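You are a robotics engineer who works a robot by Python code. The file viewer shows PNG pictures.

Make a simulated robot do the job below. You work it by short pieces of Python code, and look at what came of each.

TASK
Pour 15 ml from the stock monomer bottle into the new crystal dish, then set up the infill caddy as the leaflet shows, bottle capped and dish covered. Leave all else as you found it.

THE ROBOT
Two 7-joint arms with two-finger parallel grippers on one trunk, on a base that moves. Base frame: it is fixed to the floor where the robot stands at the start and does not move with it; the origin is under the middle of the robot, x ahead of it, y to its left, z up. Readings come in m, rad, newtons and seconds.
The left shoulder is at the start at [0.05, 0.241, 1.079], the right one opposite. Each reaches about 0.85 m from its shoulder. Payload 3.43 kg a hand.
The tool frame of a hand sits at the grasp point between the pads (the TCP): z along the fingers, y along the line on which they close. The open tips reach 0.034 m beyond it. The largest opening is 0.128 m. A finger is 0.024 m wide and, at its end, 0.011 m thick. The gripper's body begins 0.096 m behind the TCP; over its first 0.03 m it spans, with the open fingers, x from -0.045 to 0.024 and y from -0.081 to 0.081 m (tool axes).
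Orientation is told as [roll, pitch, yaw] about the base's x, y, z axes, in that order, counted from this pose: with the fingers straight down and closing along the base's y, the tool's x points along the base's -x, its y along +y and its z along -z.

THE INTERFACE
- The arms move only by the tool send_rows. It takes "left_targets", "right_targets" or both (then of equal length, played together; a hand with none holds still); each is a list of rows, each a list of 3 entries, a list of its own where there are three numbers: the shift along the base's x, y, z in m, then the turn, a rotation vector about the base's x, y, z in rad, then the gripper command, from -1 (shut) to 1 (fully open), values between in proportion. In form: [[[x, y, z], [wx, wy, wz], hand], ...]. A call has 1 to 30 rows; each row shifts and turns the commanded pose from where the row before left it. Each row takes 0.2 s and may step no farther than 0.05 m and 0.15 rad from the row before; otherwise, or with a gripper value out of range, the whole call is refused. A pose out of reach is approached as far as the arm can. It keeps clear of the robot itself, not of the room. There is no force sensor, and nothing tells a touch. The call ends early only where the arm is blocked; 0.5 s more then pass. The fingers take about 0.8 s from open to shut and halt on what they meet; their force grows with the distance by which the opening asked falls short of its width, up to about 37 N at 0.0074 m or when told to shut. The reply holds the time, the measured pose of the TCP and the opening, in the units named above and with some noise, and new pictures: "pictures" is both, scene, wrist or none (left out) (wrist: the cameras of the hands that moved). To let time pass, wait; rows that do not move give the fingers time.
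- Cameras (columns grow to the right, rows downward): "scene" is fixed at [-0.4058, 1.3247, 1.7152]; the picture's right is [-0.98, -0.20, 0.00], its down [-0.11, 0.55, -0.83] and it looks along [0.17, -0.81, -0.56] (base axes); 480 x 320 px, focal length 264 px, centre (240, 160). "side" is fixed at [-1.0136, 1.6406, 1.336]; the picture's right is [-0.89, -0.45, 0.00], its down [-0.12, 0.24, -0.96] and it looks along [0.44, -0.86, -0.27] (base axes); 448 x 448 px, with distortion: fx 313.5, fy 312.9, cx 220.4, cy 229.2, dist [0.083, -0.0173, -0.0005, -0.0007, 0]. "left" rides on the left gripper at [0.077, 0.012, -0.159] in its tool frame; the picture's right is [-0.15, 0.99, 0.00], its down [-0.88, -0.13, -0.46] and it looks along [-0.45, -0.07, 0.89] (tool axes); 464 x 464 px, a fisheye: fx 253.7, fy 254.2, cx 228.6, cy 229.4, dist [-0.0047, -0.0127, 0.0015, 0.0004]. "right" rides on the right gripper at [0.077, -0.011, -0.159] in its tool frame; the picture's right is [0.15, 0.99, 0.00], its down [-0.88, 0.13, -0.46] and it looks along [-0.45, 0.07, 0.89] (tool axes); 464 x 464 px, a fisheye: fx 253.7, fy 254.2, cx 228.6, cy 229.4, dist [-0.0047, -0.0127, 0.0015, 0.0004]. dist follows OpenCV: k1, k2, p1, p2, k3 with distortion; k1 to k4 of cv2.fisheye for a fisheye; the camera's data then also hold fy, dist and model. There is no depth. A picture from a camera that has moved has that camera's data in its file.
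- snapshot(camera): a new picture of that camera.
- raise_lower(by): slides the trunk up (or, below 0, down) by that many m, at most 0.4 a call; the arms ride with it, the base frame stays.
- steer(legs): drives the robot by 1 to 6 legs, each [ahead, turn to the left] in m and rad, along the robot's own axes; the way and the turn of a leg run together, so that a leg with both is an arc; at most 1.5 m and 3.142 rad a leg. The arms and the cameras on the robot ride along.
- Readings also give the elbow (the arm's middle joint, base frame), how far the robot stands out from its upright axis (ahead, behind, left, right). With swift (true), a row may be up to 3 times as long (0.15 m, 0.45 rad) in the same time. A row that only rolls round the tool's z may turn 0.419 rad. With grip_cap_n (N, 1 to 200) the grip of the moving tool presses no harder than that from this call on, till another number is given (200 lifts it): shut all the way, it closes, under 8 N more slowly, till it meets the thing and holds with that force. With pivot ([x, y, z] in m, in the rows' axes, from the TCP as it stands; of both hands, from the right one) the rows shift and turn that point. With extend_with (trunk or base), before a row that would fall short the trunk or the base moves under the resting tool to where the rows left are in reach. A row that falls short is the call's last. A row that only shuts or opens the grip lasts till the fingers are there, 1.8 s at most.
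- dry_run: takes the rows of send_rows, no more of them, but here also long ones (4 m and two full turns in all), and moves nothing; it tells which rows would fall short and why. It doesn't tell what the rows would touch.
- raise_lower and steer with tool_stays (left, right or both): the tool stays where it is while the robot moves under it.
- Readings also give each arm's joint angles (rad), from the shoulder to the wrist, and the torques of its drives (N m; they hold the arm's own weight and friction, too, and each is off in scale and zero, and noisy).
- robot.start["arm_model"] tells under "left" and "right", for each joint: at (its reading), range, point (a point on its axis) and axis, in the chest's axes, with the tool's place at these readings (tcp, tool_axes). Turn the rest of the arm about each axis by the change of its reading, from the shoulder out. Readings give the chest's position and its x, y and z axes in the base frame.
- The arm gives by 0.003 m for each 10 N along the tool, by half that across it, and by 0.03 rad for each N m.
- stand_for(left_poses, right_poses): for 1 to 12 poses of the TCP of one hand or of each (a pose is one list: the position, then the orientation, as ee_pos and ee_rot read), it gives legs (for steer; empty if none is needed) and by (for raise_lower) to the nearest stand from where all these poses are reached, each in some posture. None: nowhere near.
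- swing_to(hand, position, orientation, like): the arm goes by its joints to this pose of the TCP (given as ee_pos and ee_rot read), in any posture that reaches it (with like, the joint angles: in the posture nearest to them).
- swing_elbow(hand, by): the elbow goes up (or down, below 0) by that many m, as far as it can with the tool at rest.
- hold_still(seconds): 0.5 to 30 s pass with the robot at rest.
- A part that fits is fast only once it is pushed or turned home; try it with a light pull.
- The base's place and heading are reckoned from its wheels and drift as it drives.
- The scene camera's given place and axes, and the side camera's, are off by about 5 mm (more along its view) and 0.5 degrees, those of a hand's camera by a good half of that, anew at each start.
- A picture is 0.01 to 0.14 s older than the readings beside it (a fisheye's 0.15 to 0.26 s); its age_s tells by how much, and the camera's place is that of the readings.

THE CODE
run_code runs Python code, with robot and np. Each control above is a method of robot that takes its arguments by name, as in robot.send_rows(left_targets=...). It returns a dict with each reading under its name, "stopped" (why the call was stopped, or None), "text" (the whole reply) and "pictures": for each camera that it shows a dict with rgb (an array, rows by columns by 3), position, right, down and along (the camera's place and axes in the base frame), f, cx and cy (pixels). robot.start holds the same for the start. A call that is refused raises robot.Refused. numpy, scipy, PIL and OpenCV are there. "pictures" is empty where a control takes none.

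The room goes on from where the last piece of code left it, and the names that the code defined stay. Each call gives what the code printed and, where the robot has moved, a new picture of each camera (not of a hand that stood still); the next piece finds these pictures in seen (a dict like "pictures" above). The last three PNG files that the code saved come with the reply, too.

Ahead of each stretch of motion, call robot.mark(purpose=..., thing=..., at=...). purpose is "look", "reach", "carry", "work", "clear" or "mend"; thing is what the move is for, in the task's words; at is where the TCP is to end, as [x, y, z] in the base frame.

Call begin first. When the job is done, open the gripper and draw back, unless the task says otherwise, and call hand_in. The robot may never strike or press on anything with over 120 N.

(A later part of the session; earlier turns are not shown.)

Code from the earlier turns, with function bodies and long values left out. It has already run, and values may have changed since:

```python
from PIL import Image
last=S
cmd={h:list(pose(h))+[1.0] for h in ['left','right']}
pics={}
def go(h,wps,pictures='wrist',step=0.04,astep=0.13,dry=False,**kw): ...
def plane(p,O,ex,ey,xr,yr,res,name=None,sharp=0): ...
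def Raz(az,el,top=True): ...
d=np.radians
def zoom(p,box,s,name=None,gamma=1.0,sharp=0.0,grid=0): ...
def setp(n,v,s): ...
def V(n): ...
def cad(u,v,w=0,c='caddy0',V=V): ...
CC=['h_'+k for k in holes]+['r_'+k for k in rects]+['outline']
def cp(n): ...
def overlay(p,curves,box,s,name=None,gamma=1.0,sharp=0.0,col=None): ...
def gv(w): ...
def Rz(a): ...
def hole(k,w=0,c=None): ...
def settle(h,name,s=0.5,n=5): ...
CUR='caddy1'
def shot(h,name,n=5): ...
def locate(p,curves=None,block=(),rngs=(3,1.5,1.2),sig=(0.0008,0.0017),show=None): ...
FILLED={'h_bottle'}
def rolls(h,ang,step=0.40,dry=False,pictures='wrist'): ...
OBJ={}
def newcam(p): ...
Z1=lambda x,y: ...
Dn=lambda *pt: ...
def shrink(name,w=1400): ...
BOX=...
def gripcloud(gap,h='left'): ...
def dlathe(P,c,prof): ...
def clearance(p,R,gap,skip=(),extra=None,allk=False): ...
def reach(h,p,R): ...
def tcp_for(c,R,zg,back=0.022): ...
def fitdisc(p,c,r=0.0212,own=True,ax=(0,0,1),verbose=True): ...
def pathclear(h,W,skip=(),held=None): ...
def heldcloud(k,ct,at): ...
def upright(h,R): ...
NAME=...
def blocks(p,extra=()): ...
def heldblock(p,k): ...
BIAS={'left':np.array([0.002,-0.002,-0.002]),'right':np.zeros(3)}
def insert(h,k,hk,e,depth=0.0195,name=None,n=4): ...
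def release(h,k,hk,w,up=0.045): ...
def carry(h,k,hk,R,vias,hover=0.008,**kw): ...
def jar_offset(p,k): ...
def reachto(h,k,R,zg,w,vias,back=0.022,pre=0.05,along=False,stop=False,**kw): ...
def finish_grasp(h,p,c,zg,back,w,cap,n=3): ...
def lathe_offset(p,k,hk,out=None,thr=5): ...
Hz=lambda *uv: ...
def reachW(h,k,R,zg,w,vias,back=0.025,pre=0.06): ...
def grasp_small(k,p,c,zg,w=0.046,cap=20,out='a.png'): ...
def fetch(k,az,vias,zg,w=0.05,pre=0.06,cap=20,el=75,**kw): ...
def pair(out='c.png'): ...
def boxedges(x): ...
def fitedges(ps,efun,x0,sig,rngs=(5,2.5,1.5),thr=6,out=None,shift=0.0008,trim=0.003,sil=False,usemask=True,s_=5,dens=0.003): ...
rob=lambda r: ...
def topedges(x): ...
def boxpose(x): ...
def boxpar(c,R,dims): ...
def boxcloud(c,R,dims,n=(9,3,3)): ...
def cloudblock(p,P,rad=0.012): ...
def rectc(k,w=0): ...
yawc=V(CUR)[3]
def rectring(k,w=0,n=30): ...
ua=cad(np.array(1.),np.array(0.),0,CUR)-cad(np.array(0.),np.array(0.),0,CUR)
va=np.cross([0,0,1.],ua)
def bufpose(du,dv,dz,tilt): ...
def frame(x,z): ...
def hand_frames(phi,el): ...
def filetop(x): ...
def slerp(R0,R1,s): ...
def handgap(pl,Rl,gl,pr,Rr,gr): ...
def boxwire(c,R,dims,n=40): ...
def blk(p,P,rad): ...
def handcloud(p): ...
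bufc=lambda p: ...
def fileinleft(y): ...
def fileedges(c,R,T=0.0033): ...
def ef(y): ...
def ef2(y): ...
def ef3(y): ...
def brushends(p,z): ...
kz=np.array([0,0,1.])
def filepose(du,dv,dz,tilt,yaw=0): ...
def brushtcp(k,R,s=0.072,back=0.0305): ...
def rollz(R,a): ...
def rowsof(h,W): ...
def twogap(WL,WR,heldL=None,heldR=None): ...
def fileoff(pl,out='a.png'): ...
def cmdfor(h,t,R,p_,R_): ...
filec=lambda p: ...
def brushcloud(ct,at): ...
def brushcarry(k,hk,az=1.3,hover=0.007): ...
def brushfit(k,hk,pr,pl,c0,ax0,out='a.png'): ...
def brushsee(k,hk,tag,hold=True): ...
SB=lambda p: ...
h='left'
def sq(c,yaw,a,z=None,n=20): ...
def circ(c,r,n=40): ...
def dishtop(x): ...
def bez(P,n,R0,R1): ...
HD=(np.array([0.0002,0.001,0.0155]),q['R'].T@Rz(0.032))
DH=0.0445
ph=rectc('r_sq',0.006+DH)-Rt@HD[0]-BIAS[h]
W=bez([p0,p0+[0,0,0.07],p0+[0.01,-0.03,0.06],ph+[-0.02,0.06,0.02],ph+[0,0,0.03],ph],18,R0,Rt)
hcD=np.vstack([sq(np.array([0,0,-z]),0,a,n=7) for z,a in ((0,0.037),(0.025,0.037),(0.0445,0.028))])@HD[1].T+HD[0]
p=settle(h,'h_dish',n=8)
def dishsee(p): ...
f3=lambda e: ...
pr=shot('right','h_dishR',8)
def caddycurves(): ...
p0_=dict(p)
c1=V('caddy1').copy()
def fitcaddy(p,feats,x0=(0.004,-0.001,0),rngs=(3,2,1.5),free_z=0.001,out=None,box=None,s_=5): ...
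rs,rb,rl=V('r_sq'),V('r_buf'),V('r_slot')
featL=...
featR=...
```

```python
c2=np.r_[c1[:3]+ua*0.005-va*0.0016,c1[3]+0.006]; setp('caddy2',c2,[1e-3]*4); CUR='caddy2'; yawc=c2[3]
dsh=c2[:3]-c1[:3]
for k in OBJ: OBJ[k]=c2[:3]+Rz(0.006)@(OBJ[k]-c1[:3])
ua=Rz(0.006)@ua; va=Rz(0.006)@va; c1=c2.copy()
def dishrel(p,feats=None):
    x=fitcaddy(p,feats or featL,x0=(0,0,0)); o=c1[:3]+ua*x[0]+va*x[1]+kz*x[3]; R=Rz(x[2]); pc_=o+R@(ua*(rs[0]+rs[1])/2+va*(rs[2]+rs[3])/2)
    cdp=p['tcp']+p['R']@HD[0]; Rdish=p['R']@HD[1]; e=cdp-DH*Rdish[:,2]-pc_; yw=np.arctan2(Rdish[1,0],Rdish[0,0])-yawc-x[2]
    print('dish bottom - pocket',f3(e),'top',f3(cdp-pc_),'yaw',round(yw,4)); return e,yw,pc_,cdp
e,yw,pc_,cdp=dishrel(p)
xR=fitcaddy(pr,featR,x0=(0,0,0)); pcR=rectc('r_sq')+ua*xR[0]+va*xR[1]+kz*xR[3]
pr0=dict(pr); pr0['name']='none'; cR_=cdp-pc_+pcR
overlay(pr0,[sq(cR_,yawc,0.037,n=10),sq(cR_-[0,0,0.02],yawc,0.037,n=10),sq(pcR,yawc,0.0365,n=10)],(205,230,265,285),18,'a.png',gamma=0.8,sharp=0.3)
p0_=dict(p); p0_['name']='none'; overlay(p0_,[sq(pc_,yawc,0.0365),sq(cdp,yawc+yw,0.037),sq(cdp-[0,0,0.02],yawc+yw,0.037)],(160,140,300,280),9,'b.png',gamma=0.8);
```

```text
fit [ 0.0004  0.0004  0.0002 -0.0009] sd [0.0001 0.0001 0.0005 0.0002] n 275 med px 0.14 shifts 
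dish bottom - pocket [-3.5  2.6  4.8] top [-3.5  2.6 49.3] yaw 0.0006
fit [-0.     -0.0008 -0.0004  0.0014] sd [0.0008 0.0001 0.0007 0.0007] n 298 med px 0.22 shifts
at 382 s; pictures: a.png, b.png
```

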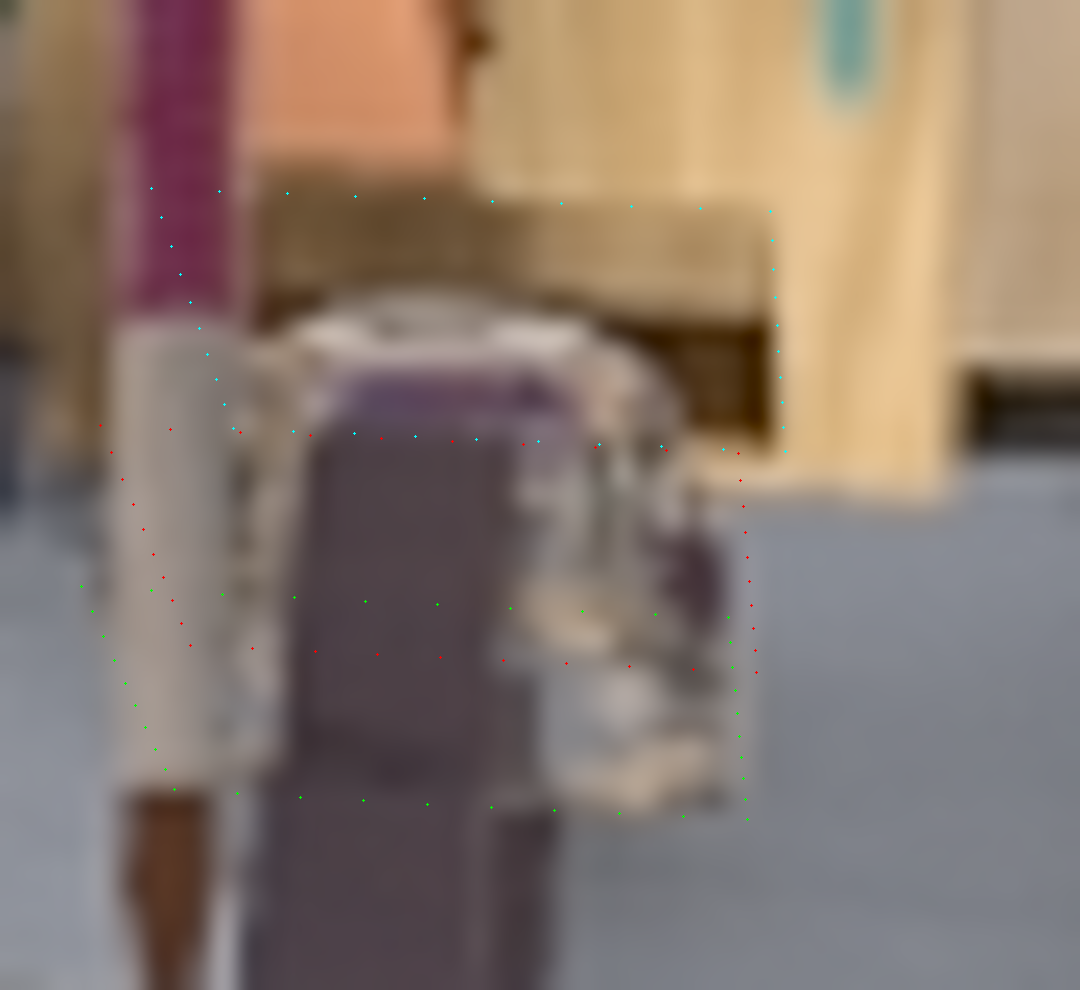

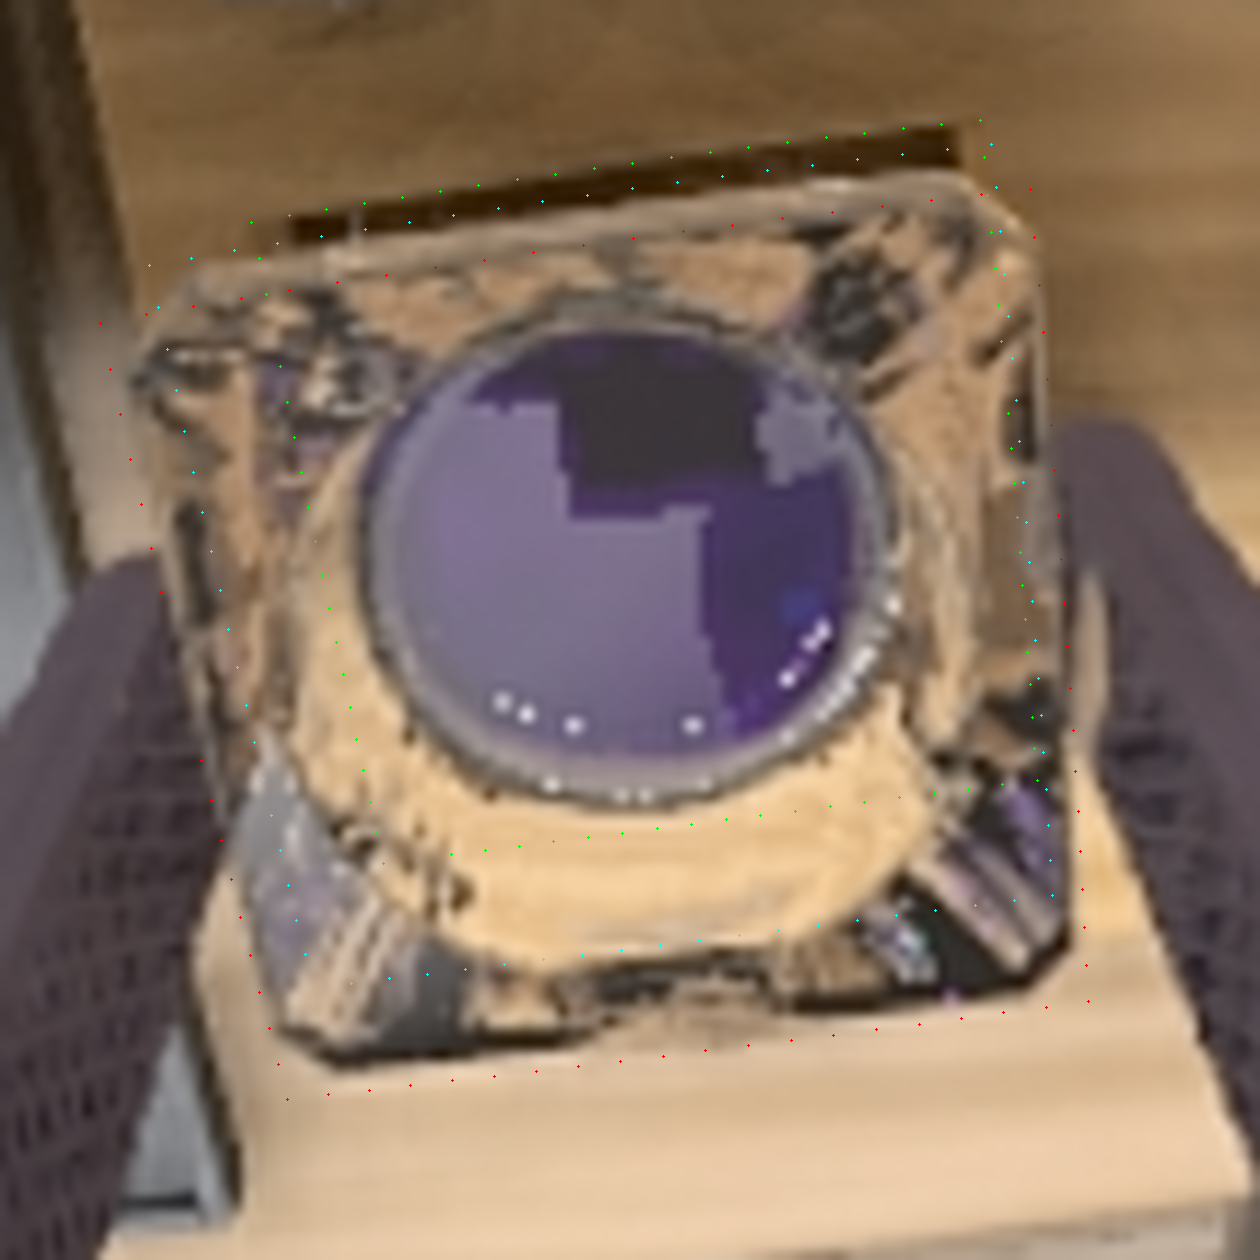

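```python
HD=(np.array([0.0011,0.0013,0.0155]),HD[1]); e,yw,pc_,cdp=dishrel(p); p0=cmd[h][0].copy(); a=p0-np.r_[e[:2],0]
r=go(h,[(a-[0,0,0.002],None,None,3),(a-[0,0,e[2]+0.011],None,None,4)]); print(r['left_joint torques'])
p=settle(h,'i_dish',n=6)
featL2=[(-0.17,0.05,-0.17,-0.015),(rb[0],rb[2]+0.002,rb[0],rb[3]-0.002),(rb[0]+0.003,rb[3],rb[1]-0.003,rb[3]),(-0.005,rl[3],rl[1]-0.003,rl[3]),(0.17,-0.115,0.17,-0.085),(0.01,-0.12,0.16,-0.12)]
e,yw,pc_,cdp=dishrel(p,featL2)
p0_=dict(p); p0_['name']='none'; overlay(p0_,[sq(pc_,yawc,0.0365),sq(cdp,yawc+yw,0.036)],(130,110,380,290),6,'b.png',gamma=0.8)
pr=shot('right','i_dishR',8); zoom(pr,(205,230,265,285),16,'a.png',gamma=0.8,sharp=0.3);
```

```text
fit [ 0.0004  0.0004  0.0002 -0.0009] sd [0.0001 0.0001 0.0005 0.0002] n 275 med px 0.14 shifts 
dish bottom - pocket [-3.2  3.5  4.8] top [-3.2  3.5 49.3] yaw 0.0006
left at [0.579  0.0923 0.9077] err [ 1.9 -1.6 -1. ] rot err [-0.001  0.002  0.007] gap 0.0738 q [1.443, 0.497, -1.52, 1.929, -1.684, 1.604, 1.503] t 383.3
[13.96, -0.54, 7.64, 0.79, 0.03, 0.0, 0.03]
fit [-0.001  -0.0002 -0.0029  0.0008] sd [0.0001 0.0001 0.0009 0.0002] n 200 med px 0.12 shifts 
dish bottom - pocket [  0.3  -0.5 -10.6] top [ 0.2 -0.4 33.9] yaw 0.0023
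at 384 s; pictures: scene, left, side, b.png, a.png
```

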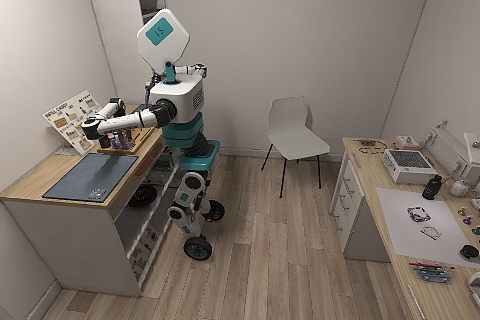

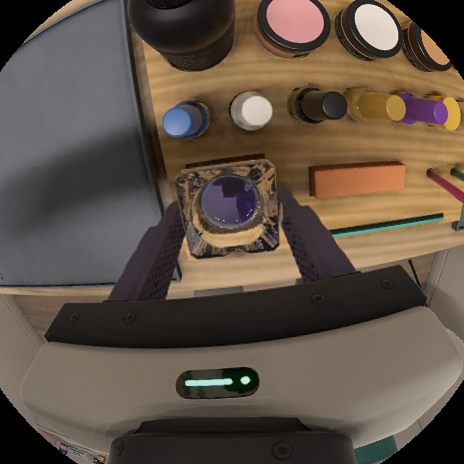

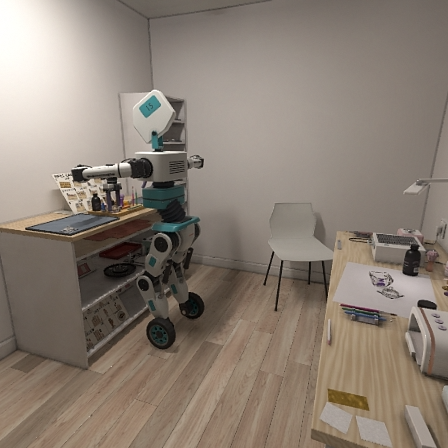

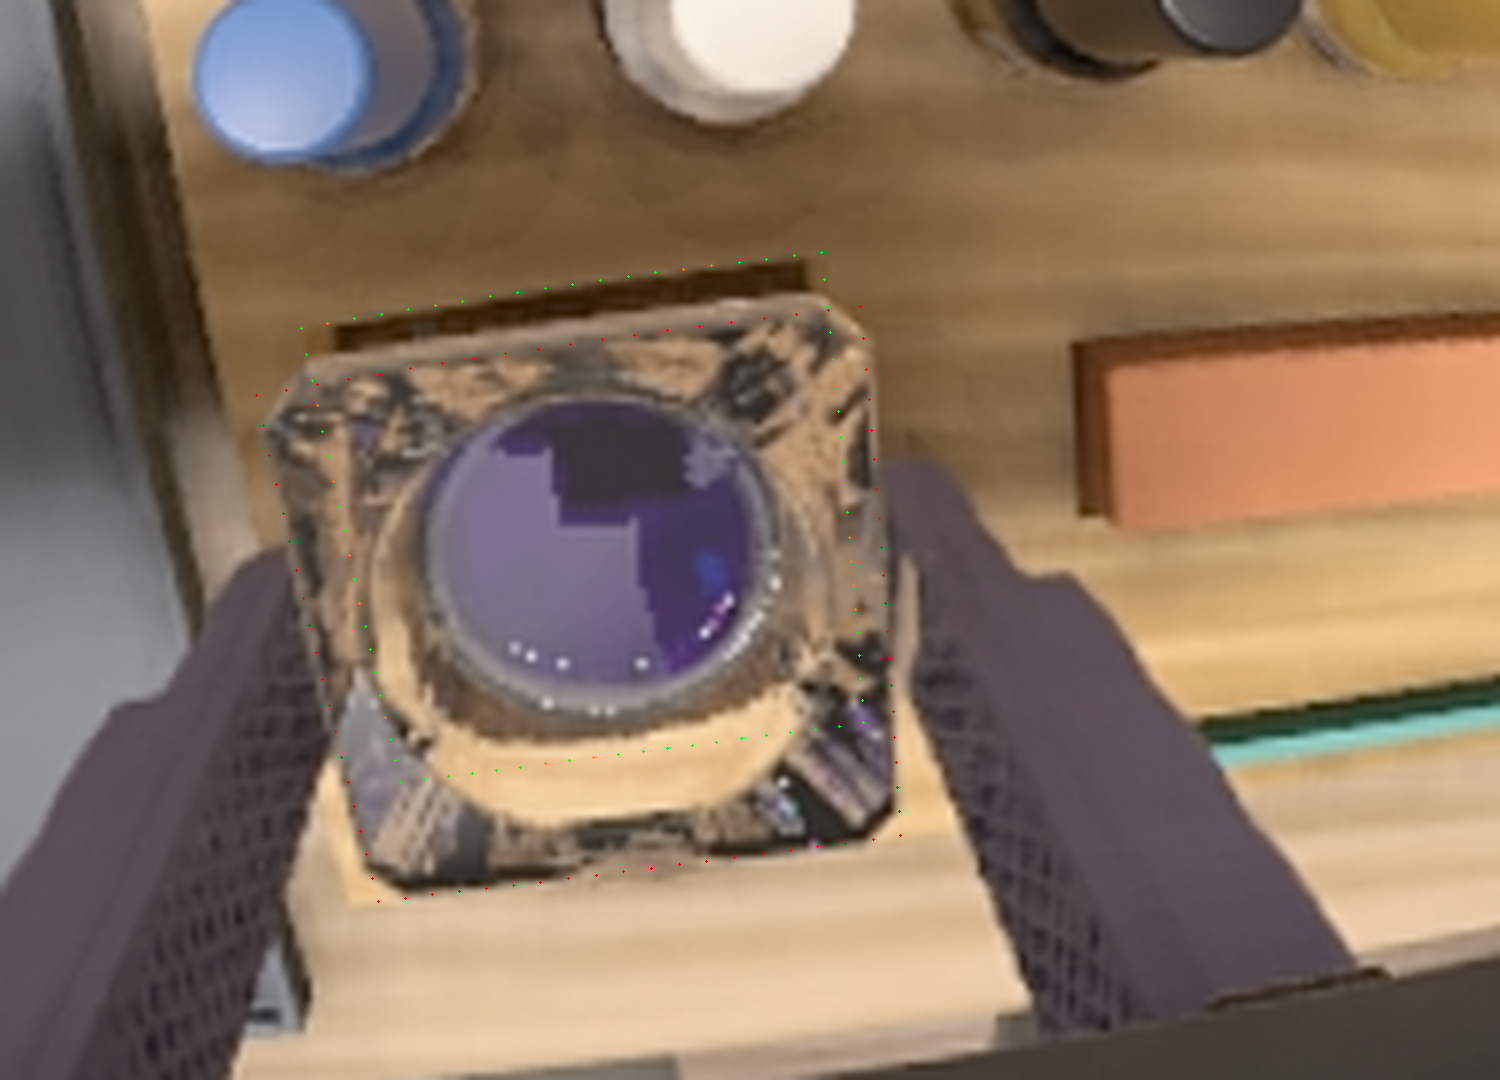

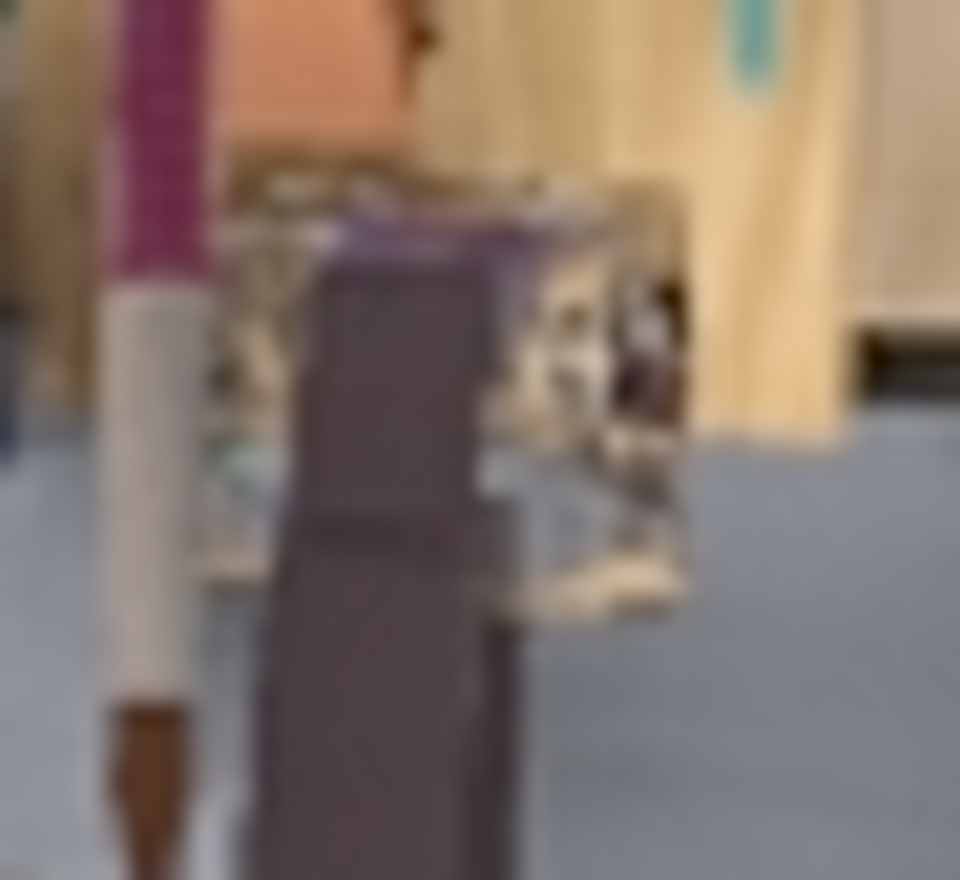

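```python
r=go(h,[(cmd[h][0]-[0,0,0.0115]+va*0.0003,None,None,5)]); print(r['left_joint torques'])
p=settle(h,'i_dish2',n=6); e,yw,pc_,cdp=dishrel(p,featL2); print(last['left_joint torques'],last['left_finger_gap'])
p0_=dict(p); p0_['name']='none'; overlay(p0_,[sq(pc_,yawc,0.0365),sq(cdp,yawc+yw,0.036)],(130,110,380,290),6,'b.png',gamma=0.8)
pr=shot('right','i_dishR',8); zoom(pr,(205,230,265,285),16,'a.png',gamma=0.8,sharp=0.3);
```

```text
left at [0.5782 0.0913 0.8961] err [ 0.8 -2.6 -1.1] rot err [-0.001  0.002  0.007] gap 0.0738 q [1.424, 0.497, -1.534, 1.923, -1.709, 1.587, 1.499] t 385.1
[13.51, 0.37, 7.32, 1.04, -0.07, -0.04, 0.07]
fit [-0.0012  0.0001 -0.0029 -0.0001] sd [0.0001 0.0001 0.0009 0.0002] n 202 med px 0.13 shifts 
dish bottom - pocket [  0.1   0.1 -21.8] top [ 0.   0.1 22.7] yaw 0.002
[13.65, -0.06, 7.35, 0.69, 0.0, 0.09, 0.05] 0.0738
at 386 s; pictures: scene, left, side, b.png, a.png
```

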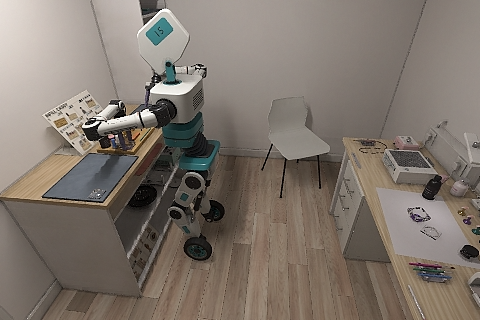

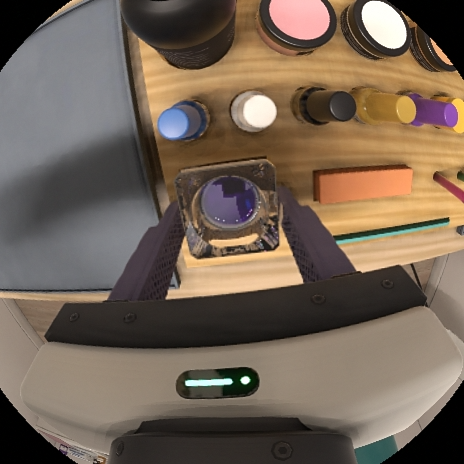

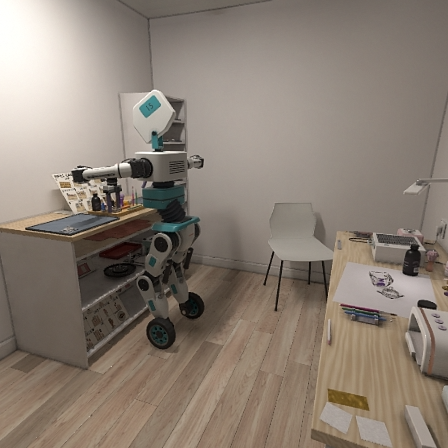

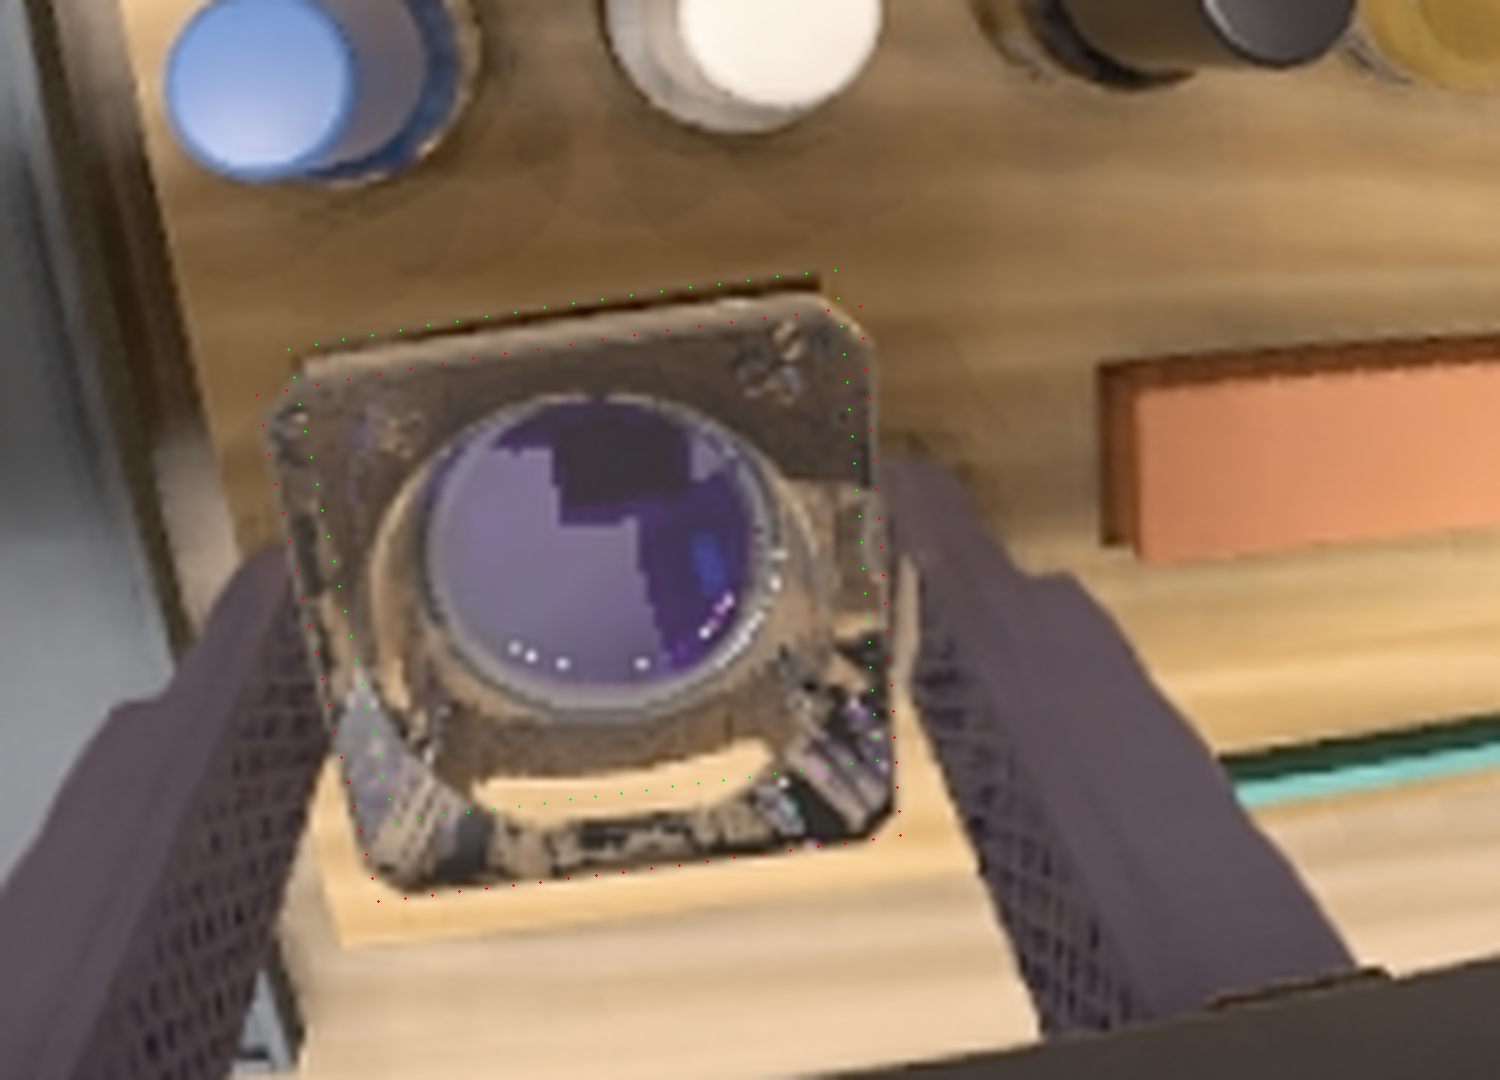

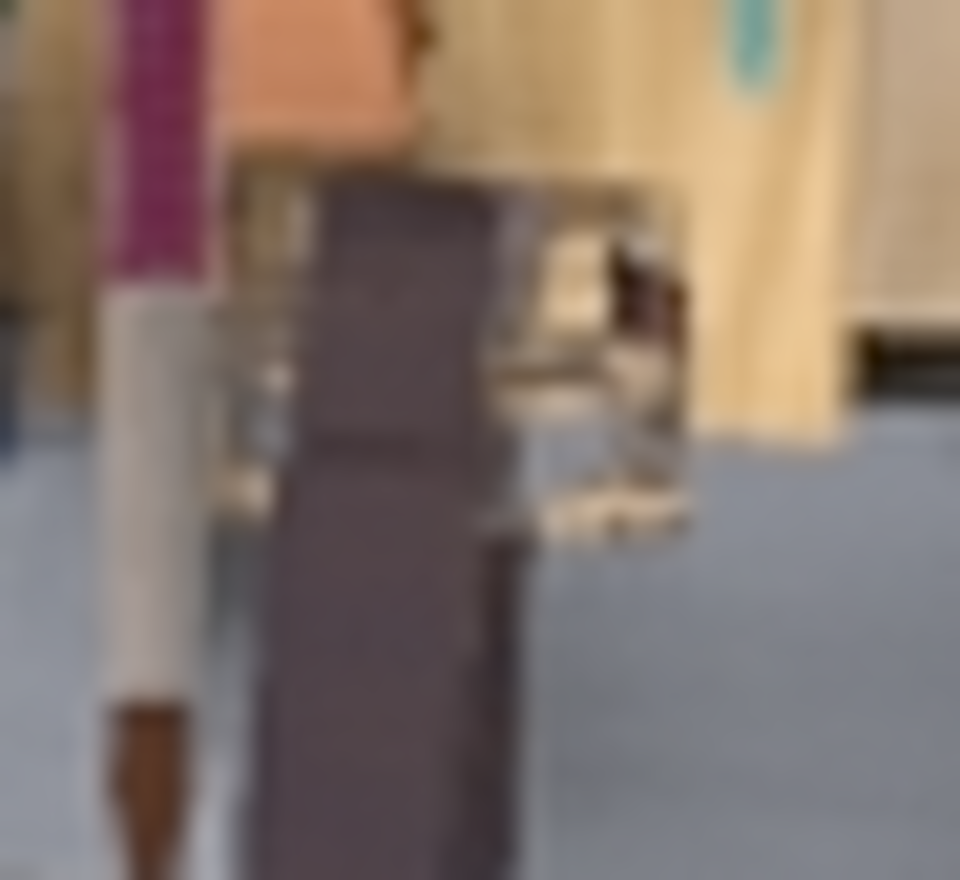

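```python
p0=cmd[h][0].copy(); robot.mark(purpose='clear',thing=NAME['dish'],at=(p0+[0,0,0.04]).tolist())
go(h,[(p0-[0,0,0.0018],None,None,2),(None,None,gv(0.088),1),(None,None,None,1),(p0+[0,0,0.04],None,None,3)])
p=settle(h,'r_dish',n=8); x=fitcaddy(p,featL[:1]+featL2[1:],x0=(0,0,0)); o=c1[:3]+ua*x[0]+va*x[1]+kz*x[3]; pc_=o+Rz(x[2])@(ua*(rs[0]+rs[1])/2+va*(rs[2]+rs[3])/2)
p0_=dict(p); p0_['name']='none'
xs=fitedges([p0_],dishtop,np.r_[pc_+[0,0,0.022],yawc,0.0718,0,0],[.001,.001,.003,.01,.0001,1e-6,1e-6],shift=1e-6,trim=0,rngs=(2,1.5,1.2),dens=0.002,thr=4,out='a.png',s_=8); print(f3(xs[:3]-pc_),xs[3]-yawc-x[2])
FILLED.add('r_sq'); BOX['dish']=(rectc('r_sq',0.0),[0.037,0.037,0.022],yawc)
pr=shot('right','r_dishR',8); zoom(pr,(205,230,265,285),16,'b.png',gamma=0.8,sharp=0.3)
# lid: rectified views on its plate
ims=[]
for q_ in (newcam(pics['L2']),newcam(pics['P78']),newcam(pics['P84']),cp('p_dish'),cp('g_dish'),cp('h_dish')):
    ims.append(plane(q_,np.array([0.4991,0.5085,0.842]),np.array([0,-1.,0]),np.array([1.,0,0]),(-0.055,0.055),(-0.055,0.055),0.0002,sharp=0.5))
ims=[np.clip((i.astype(float)-115)*2+128,0,255).astype(np.uint8) for i in ims]
Image.fromarray(np.vstack([np.hstack(ims[:3]),np.hstack(ims[3:])])).save('c.png')
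```

```text
left at [0.5802 0.0919 0.9364] err [ 2.8 -2.  -0.8] rot err [-0.001  0.001  0.007] gap 0.0875 q [1.489, 0.496, -1.477, 1.929, -1.625, 1.651, 1.506] t 387.8
fit [-0.0012 -0.0009 -0.0014 -0.0001] sd [0.0001 0.0001 0.0009 0.0002] n 213 med px 0.15 shifts 
fit [0.5813 0.0909 0.8826 0.0937 0.0718 0.     0.    ] sd [0.0002 0.0001 0.0004 0.0027 0.0001 0.     0.    ] n 115 med px 0.24 shifts 
[ 0.3  1.3 25.3] -0.005968315554788044
at 388 s; pictures: scene, left, side, a.png, b.png, c.png
```

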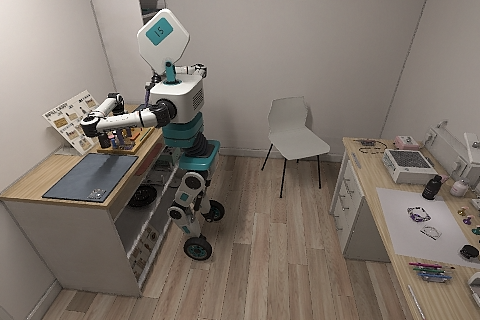

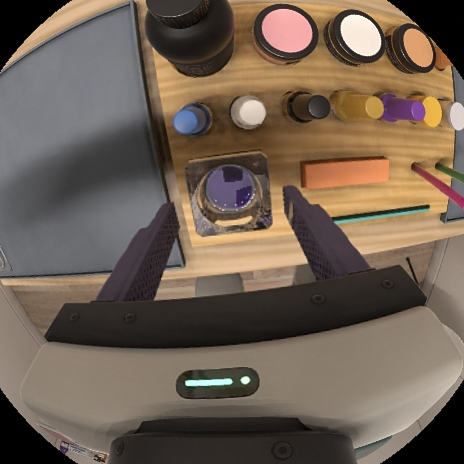

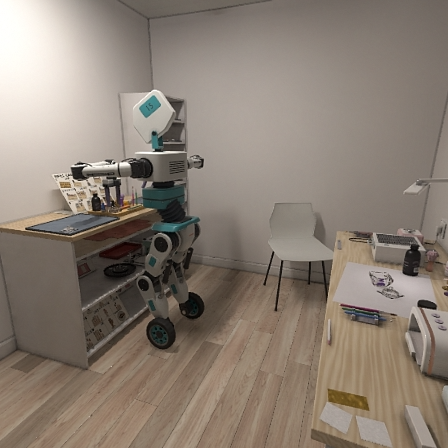

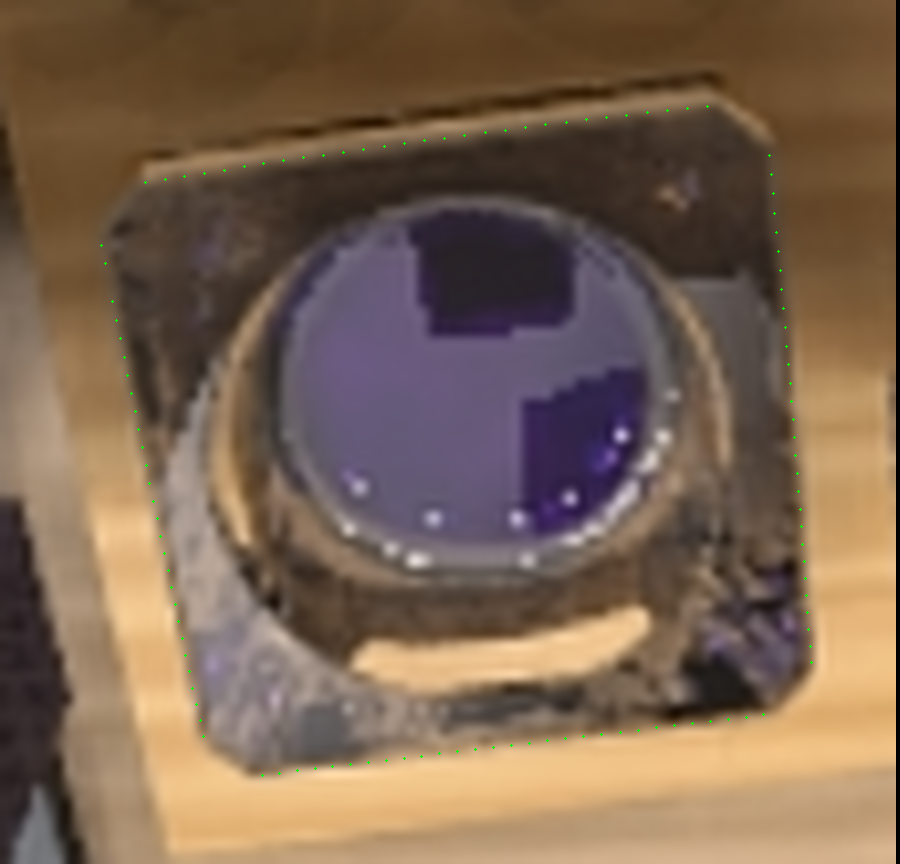

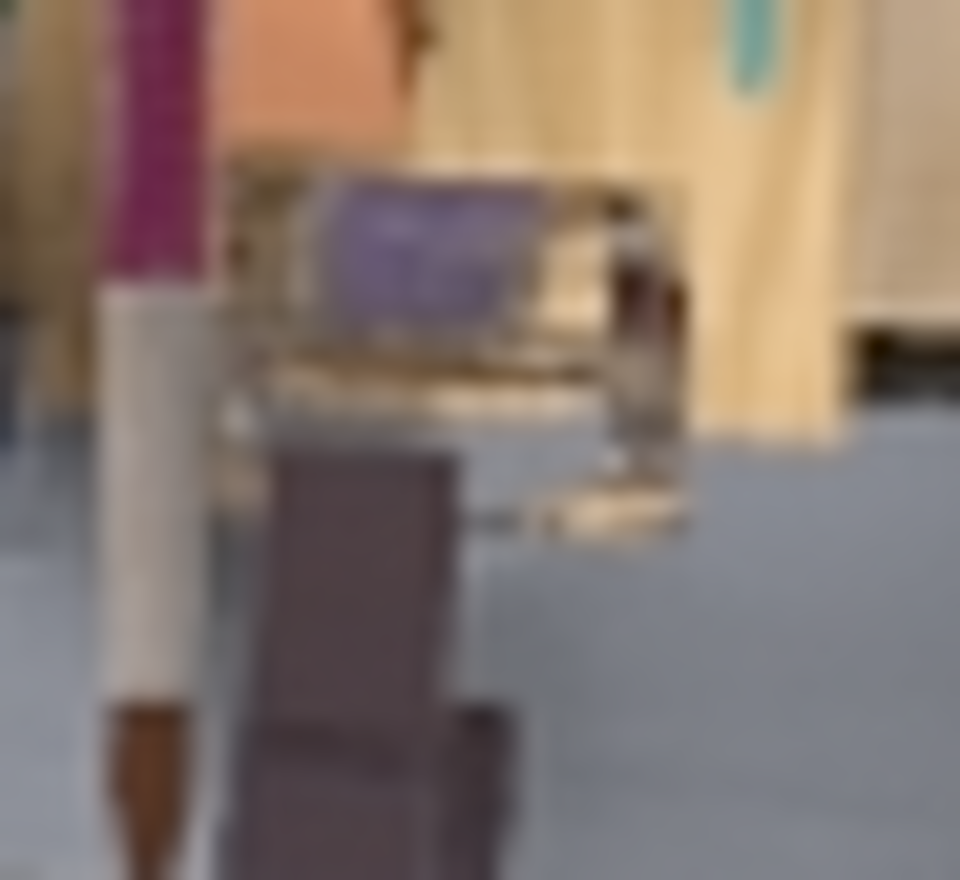

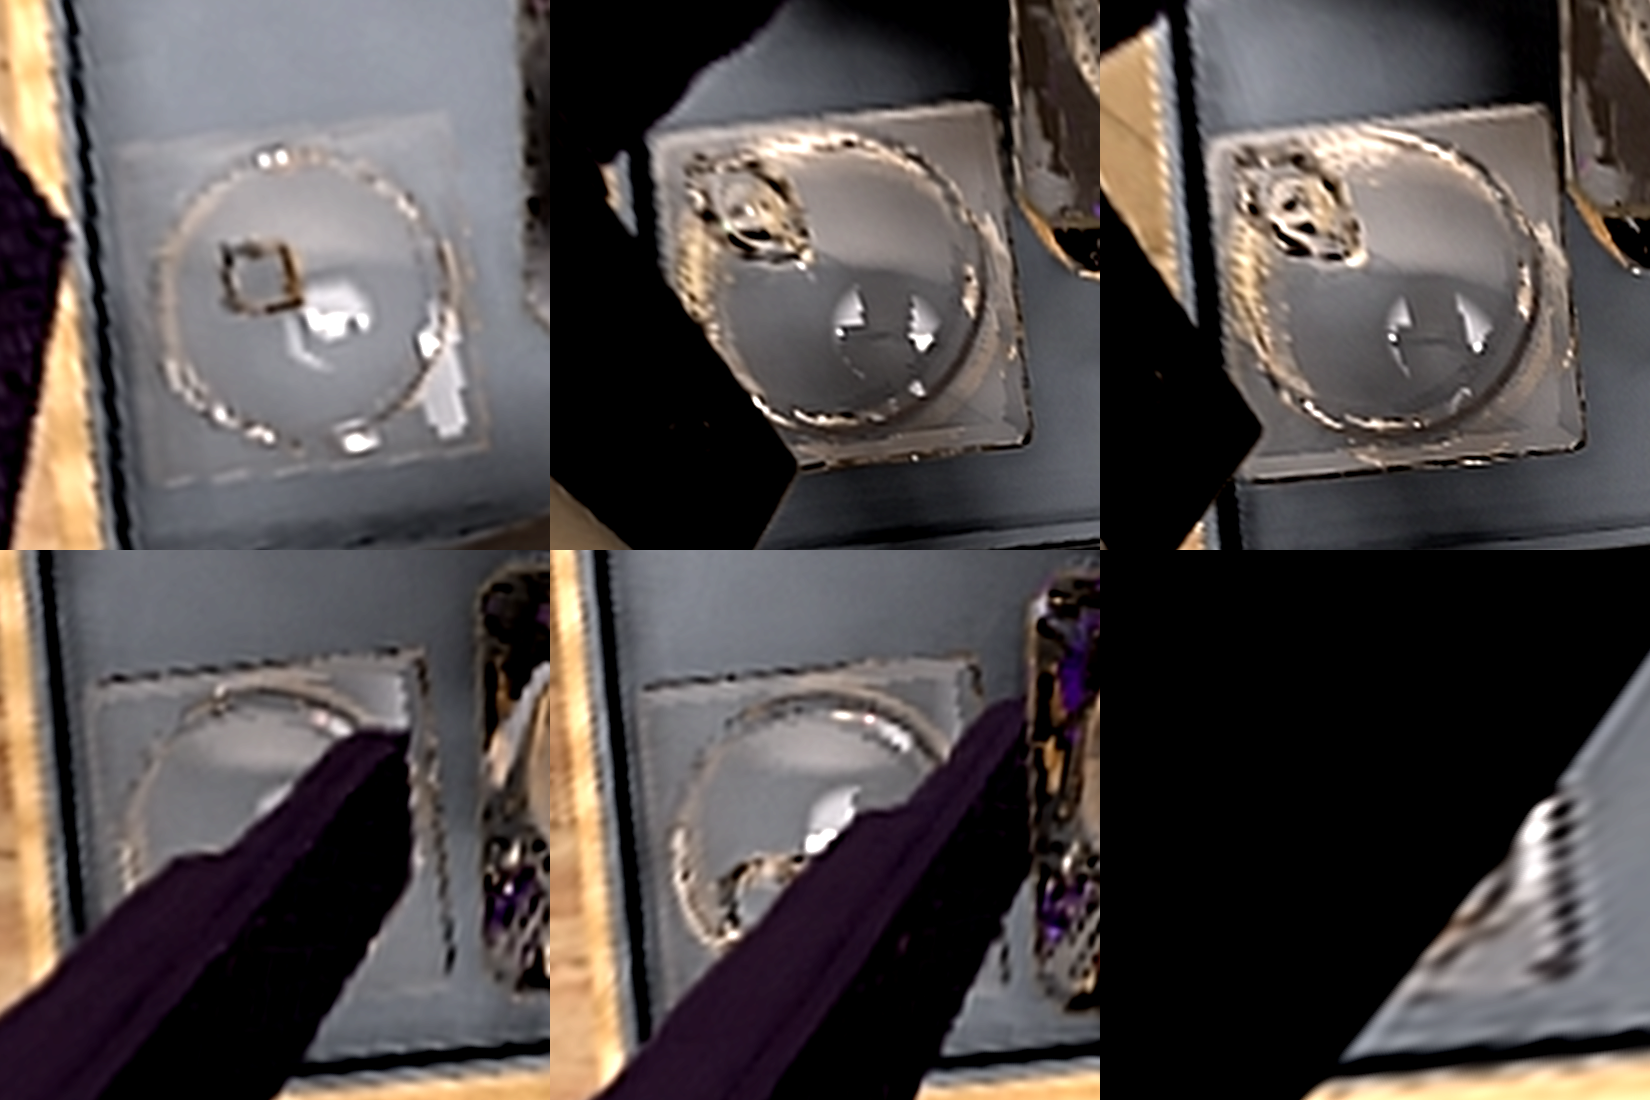

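```python
BIAS[h]=np.array([0.002,-0.0012,-0.001]); Rk=Raz(0.11,d(90),True); pk=np.array([0.4985,0.5095,0.860+0.034]); p0,R0,_=cmd[h]; pe=pk+[0,0,0.026]-BIAS[h]
W=bez([p0,p0+[0,0.01,0.03],p0+[-0.02,0.1,0.03],pe+[0.01,-0.07,0.04],pe+[0,0,0.03],pe],14,R0,Rk); gs=np.linspace(cmd[h][2],gv(0.036),10)
W=[(w[0],w[1],gs[min(max(i-1,0),9)],1) for i,w in enumerate(W)]
pc=pathclear(h,W); dr_=go(h,W,dry=True); print(pc,dr_,max(np.linalg.norm(a[0]-b[0]) for a,b in zip(W,W[1:]))); assert min(pc)[0]>8 and 'every' in dr_
robot.mark(purpose='reach',thing=NAME['lid'],at=pk.tolist()); go(h,W,swift=True); p=settle(h,'p_lid',n=10)
cl=np.array([0.4985,0.5095,0.842])
im=overlay(p,[sq(cl,0.11,0.0335),circ(cl,0.029),sq(cl+[0,0,0.027],0.11,0.006,n=5)],(170,140,290,250),12,'a.png',gamma=1.0,sharp=0.3)
z=zoom(p,(170,140,290,250),12,sharp=0.5); Image.fromarray(np.clip((z.astype(float)-110)*2+128,0,255).astype(np.uint8)).save('b.png')
```

```text
[(24, 'dish'), (28, 'dish'), (36, 'dish'), (42, 'dish'), (46, 'dish'), (61, 'dish'), (92, 'mat'), (90, 'mat'), (61, 'lid'), (46, 'lid'), (39, 'lid'), (31, 'lid'), (21, 'lid'), (17, 'lid')] every row is in reach 0.05272615457829138
left at [0.4963 0.5096 0.9199] err [-0.2 -1.1 -1.1] rot err [ 0.001 -0.002  0.002] gap 0.036 q [1.321, 1.71, -1.381, 1.95, -1.56, 1.503, 0.325] t 391.3
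at 392 s; pictures: scene, left, side, a.png, b.png
```

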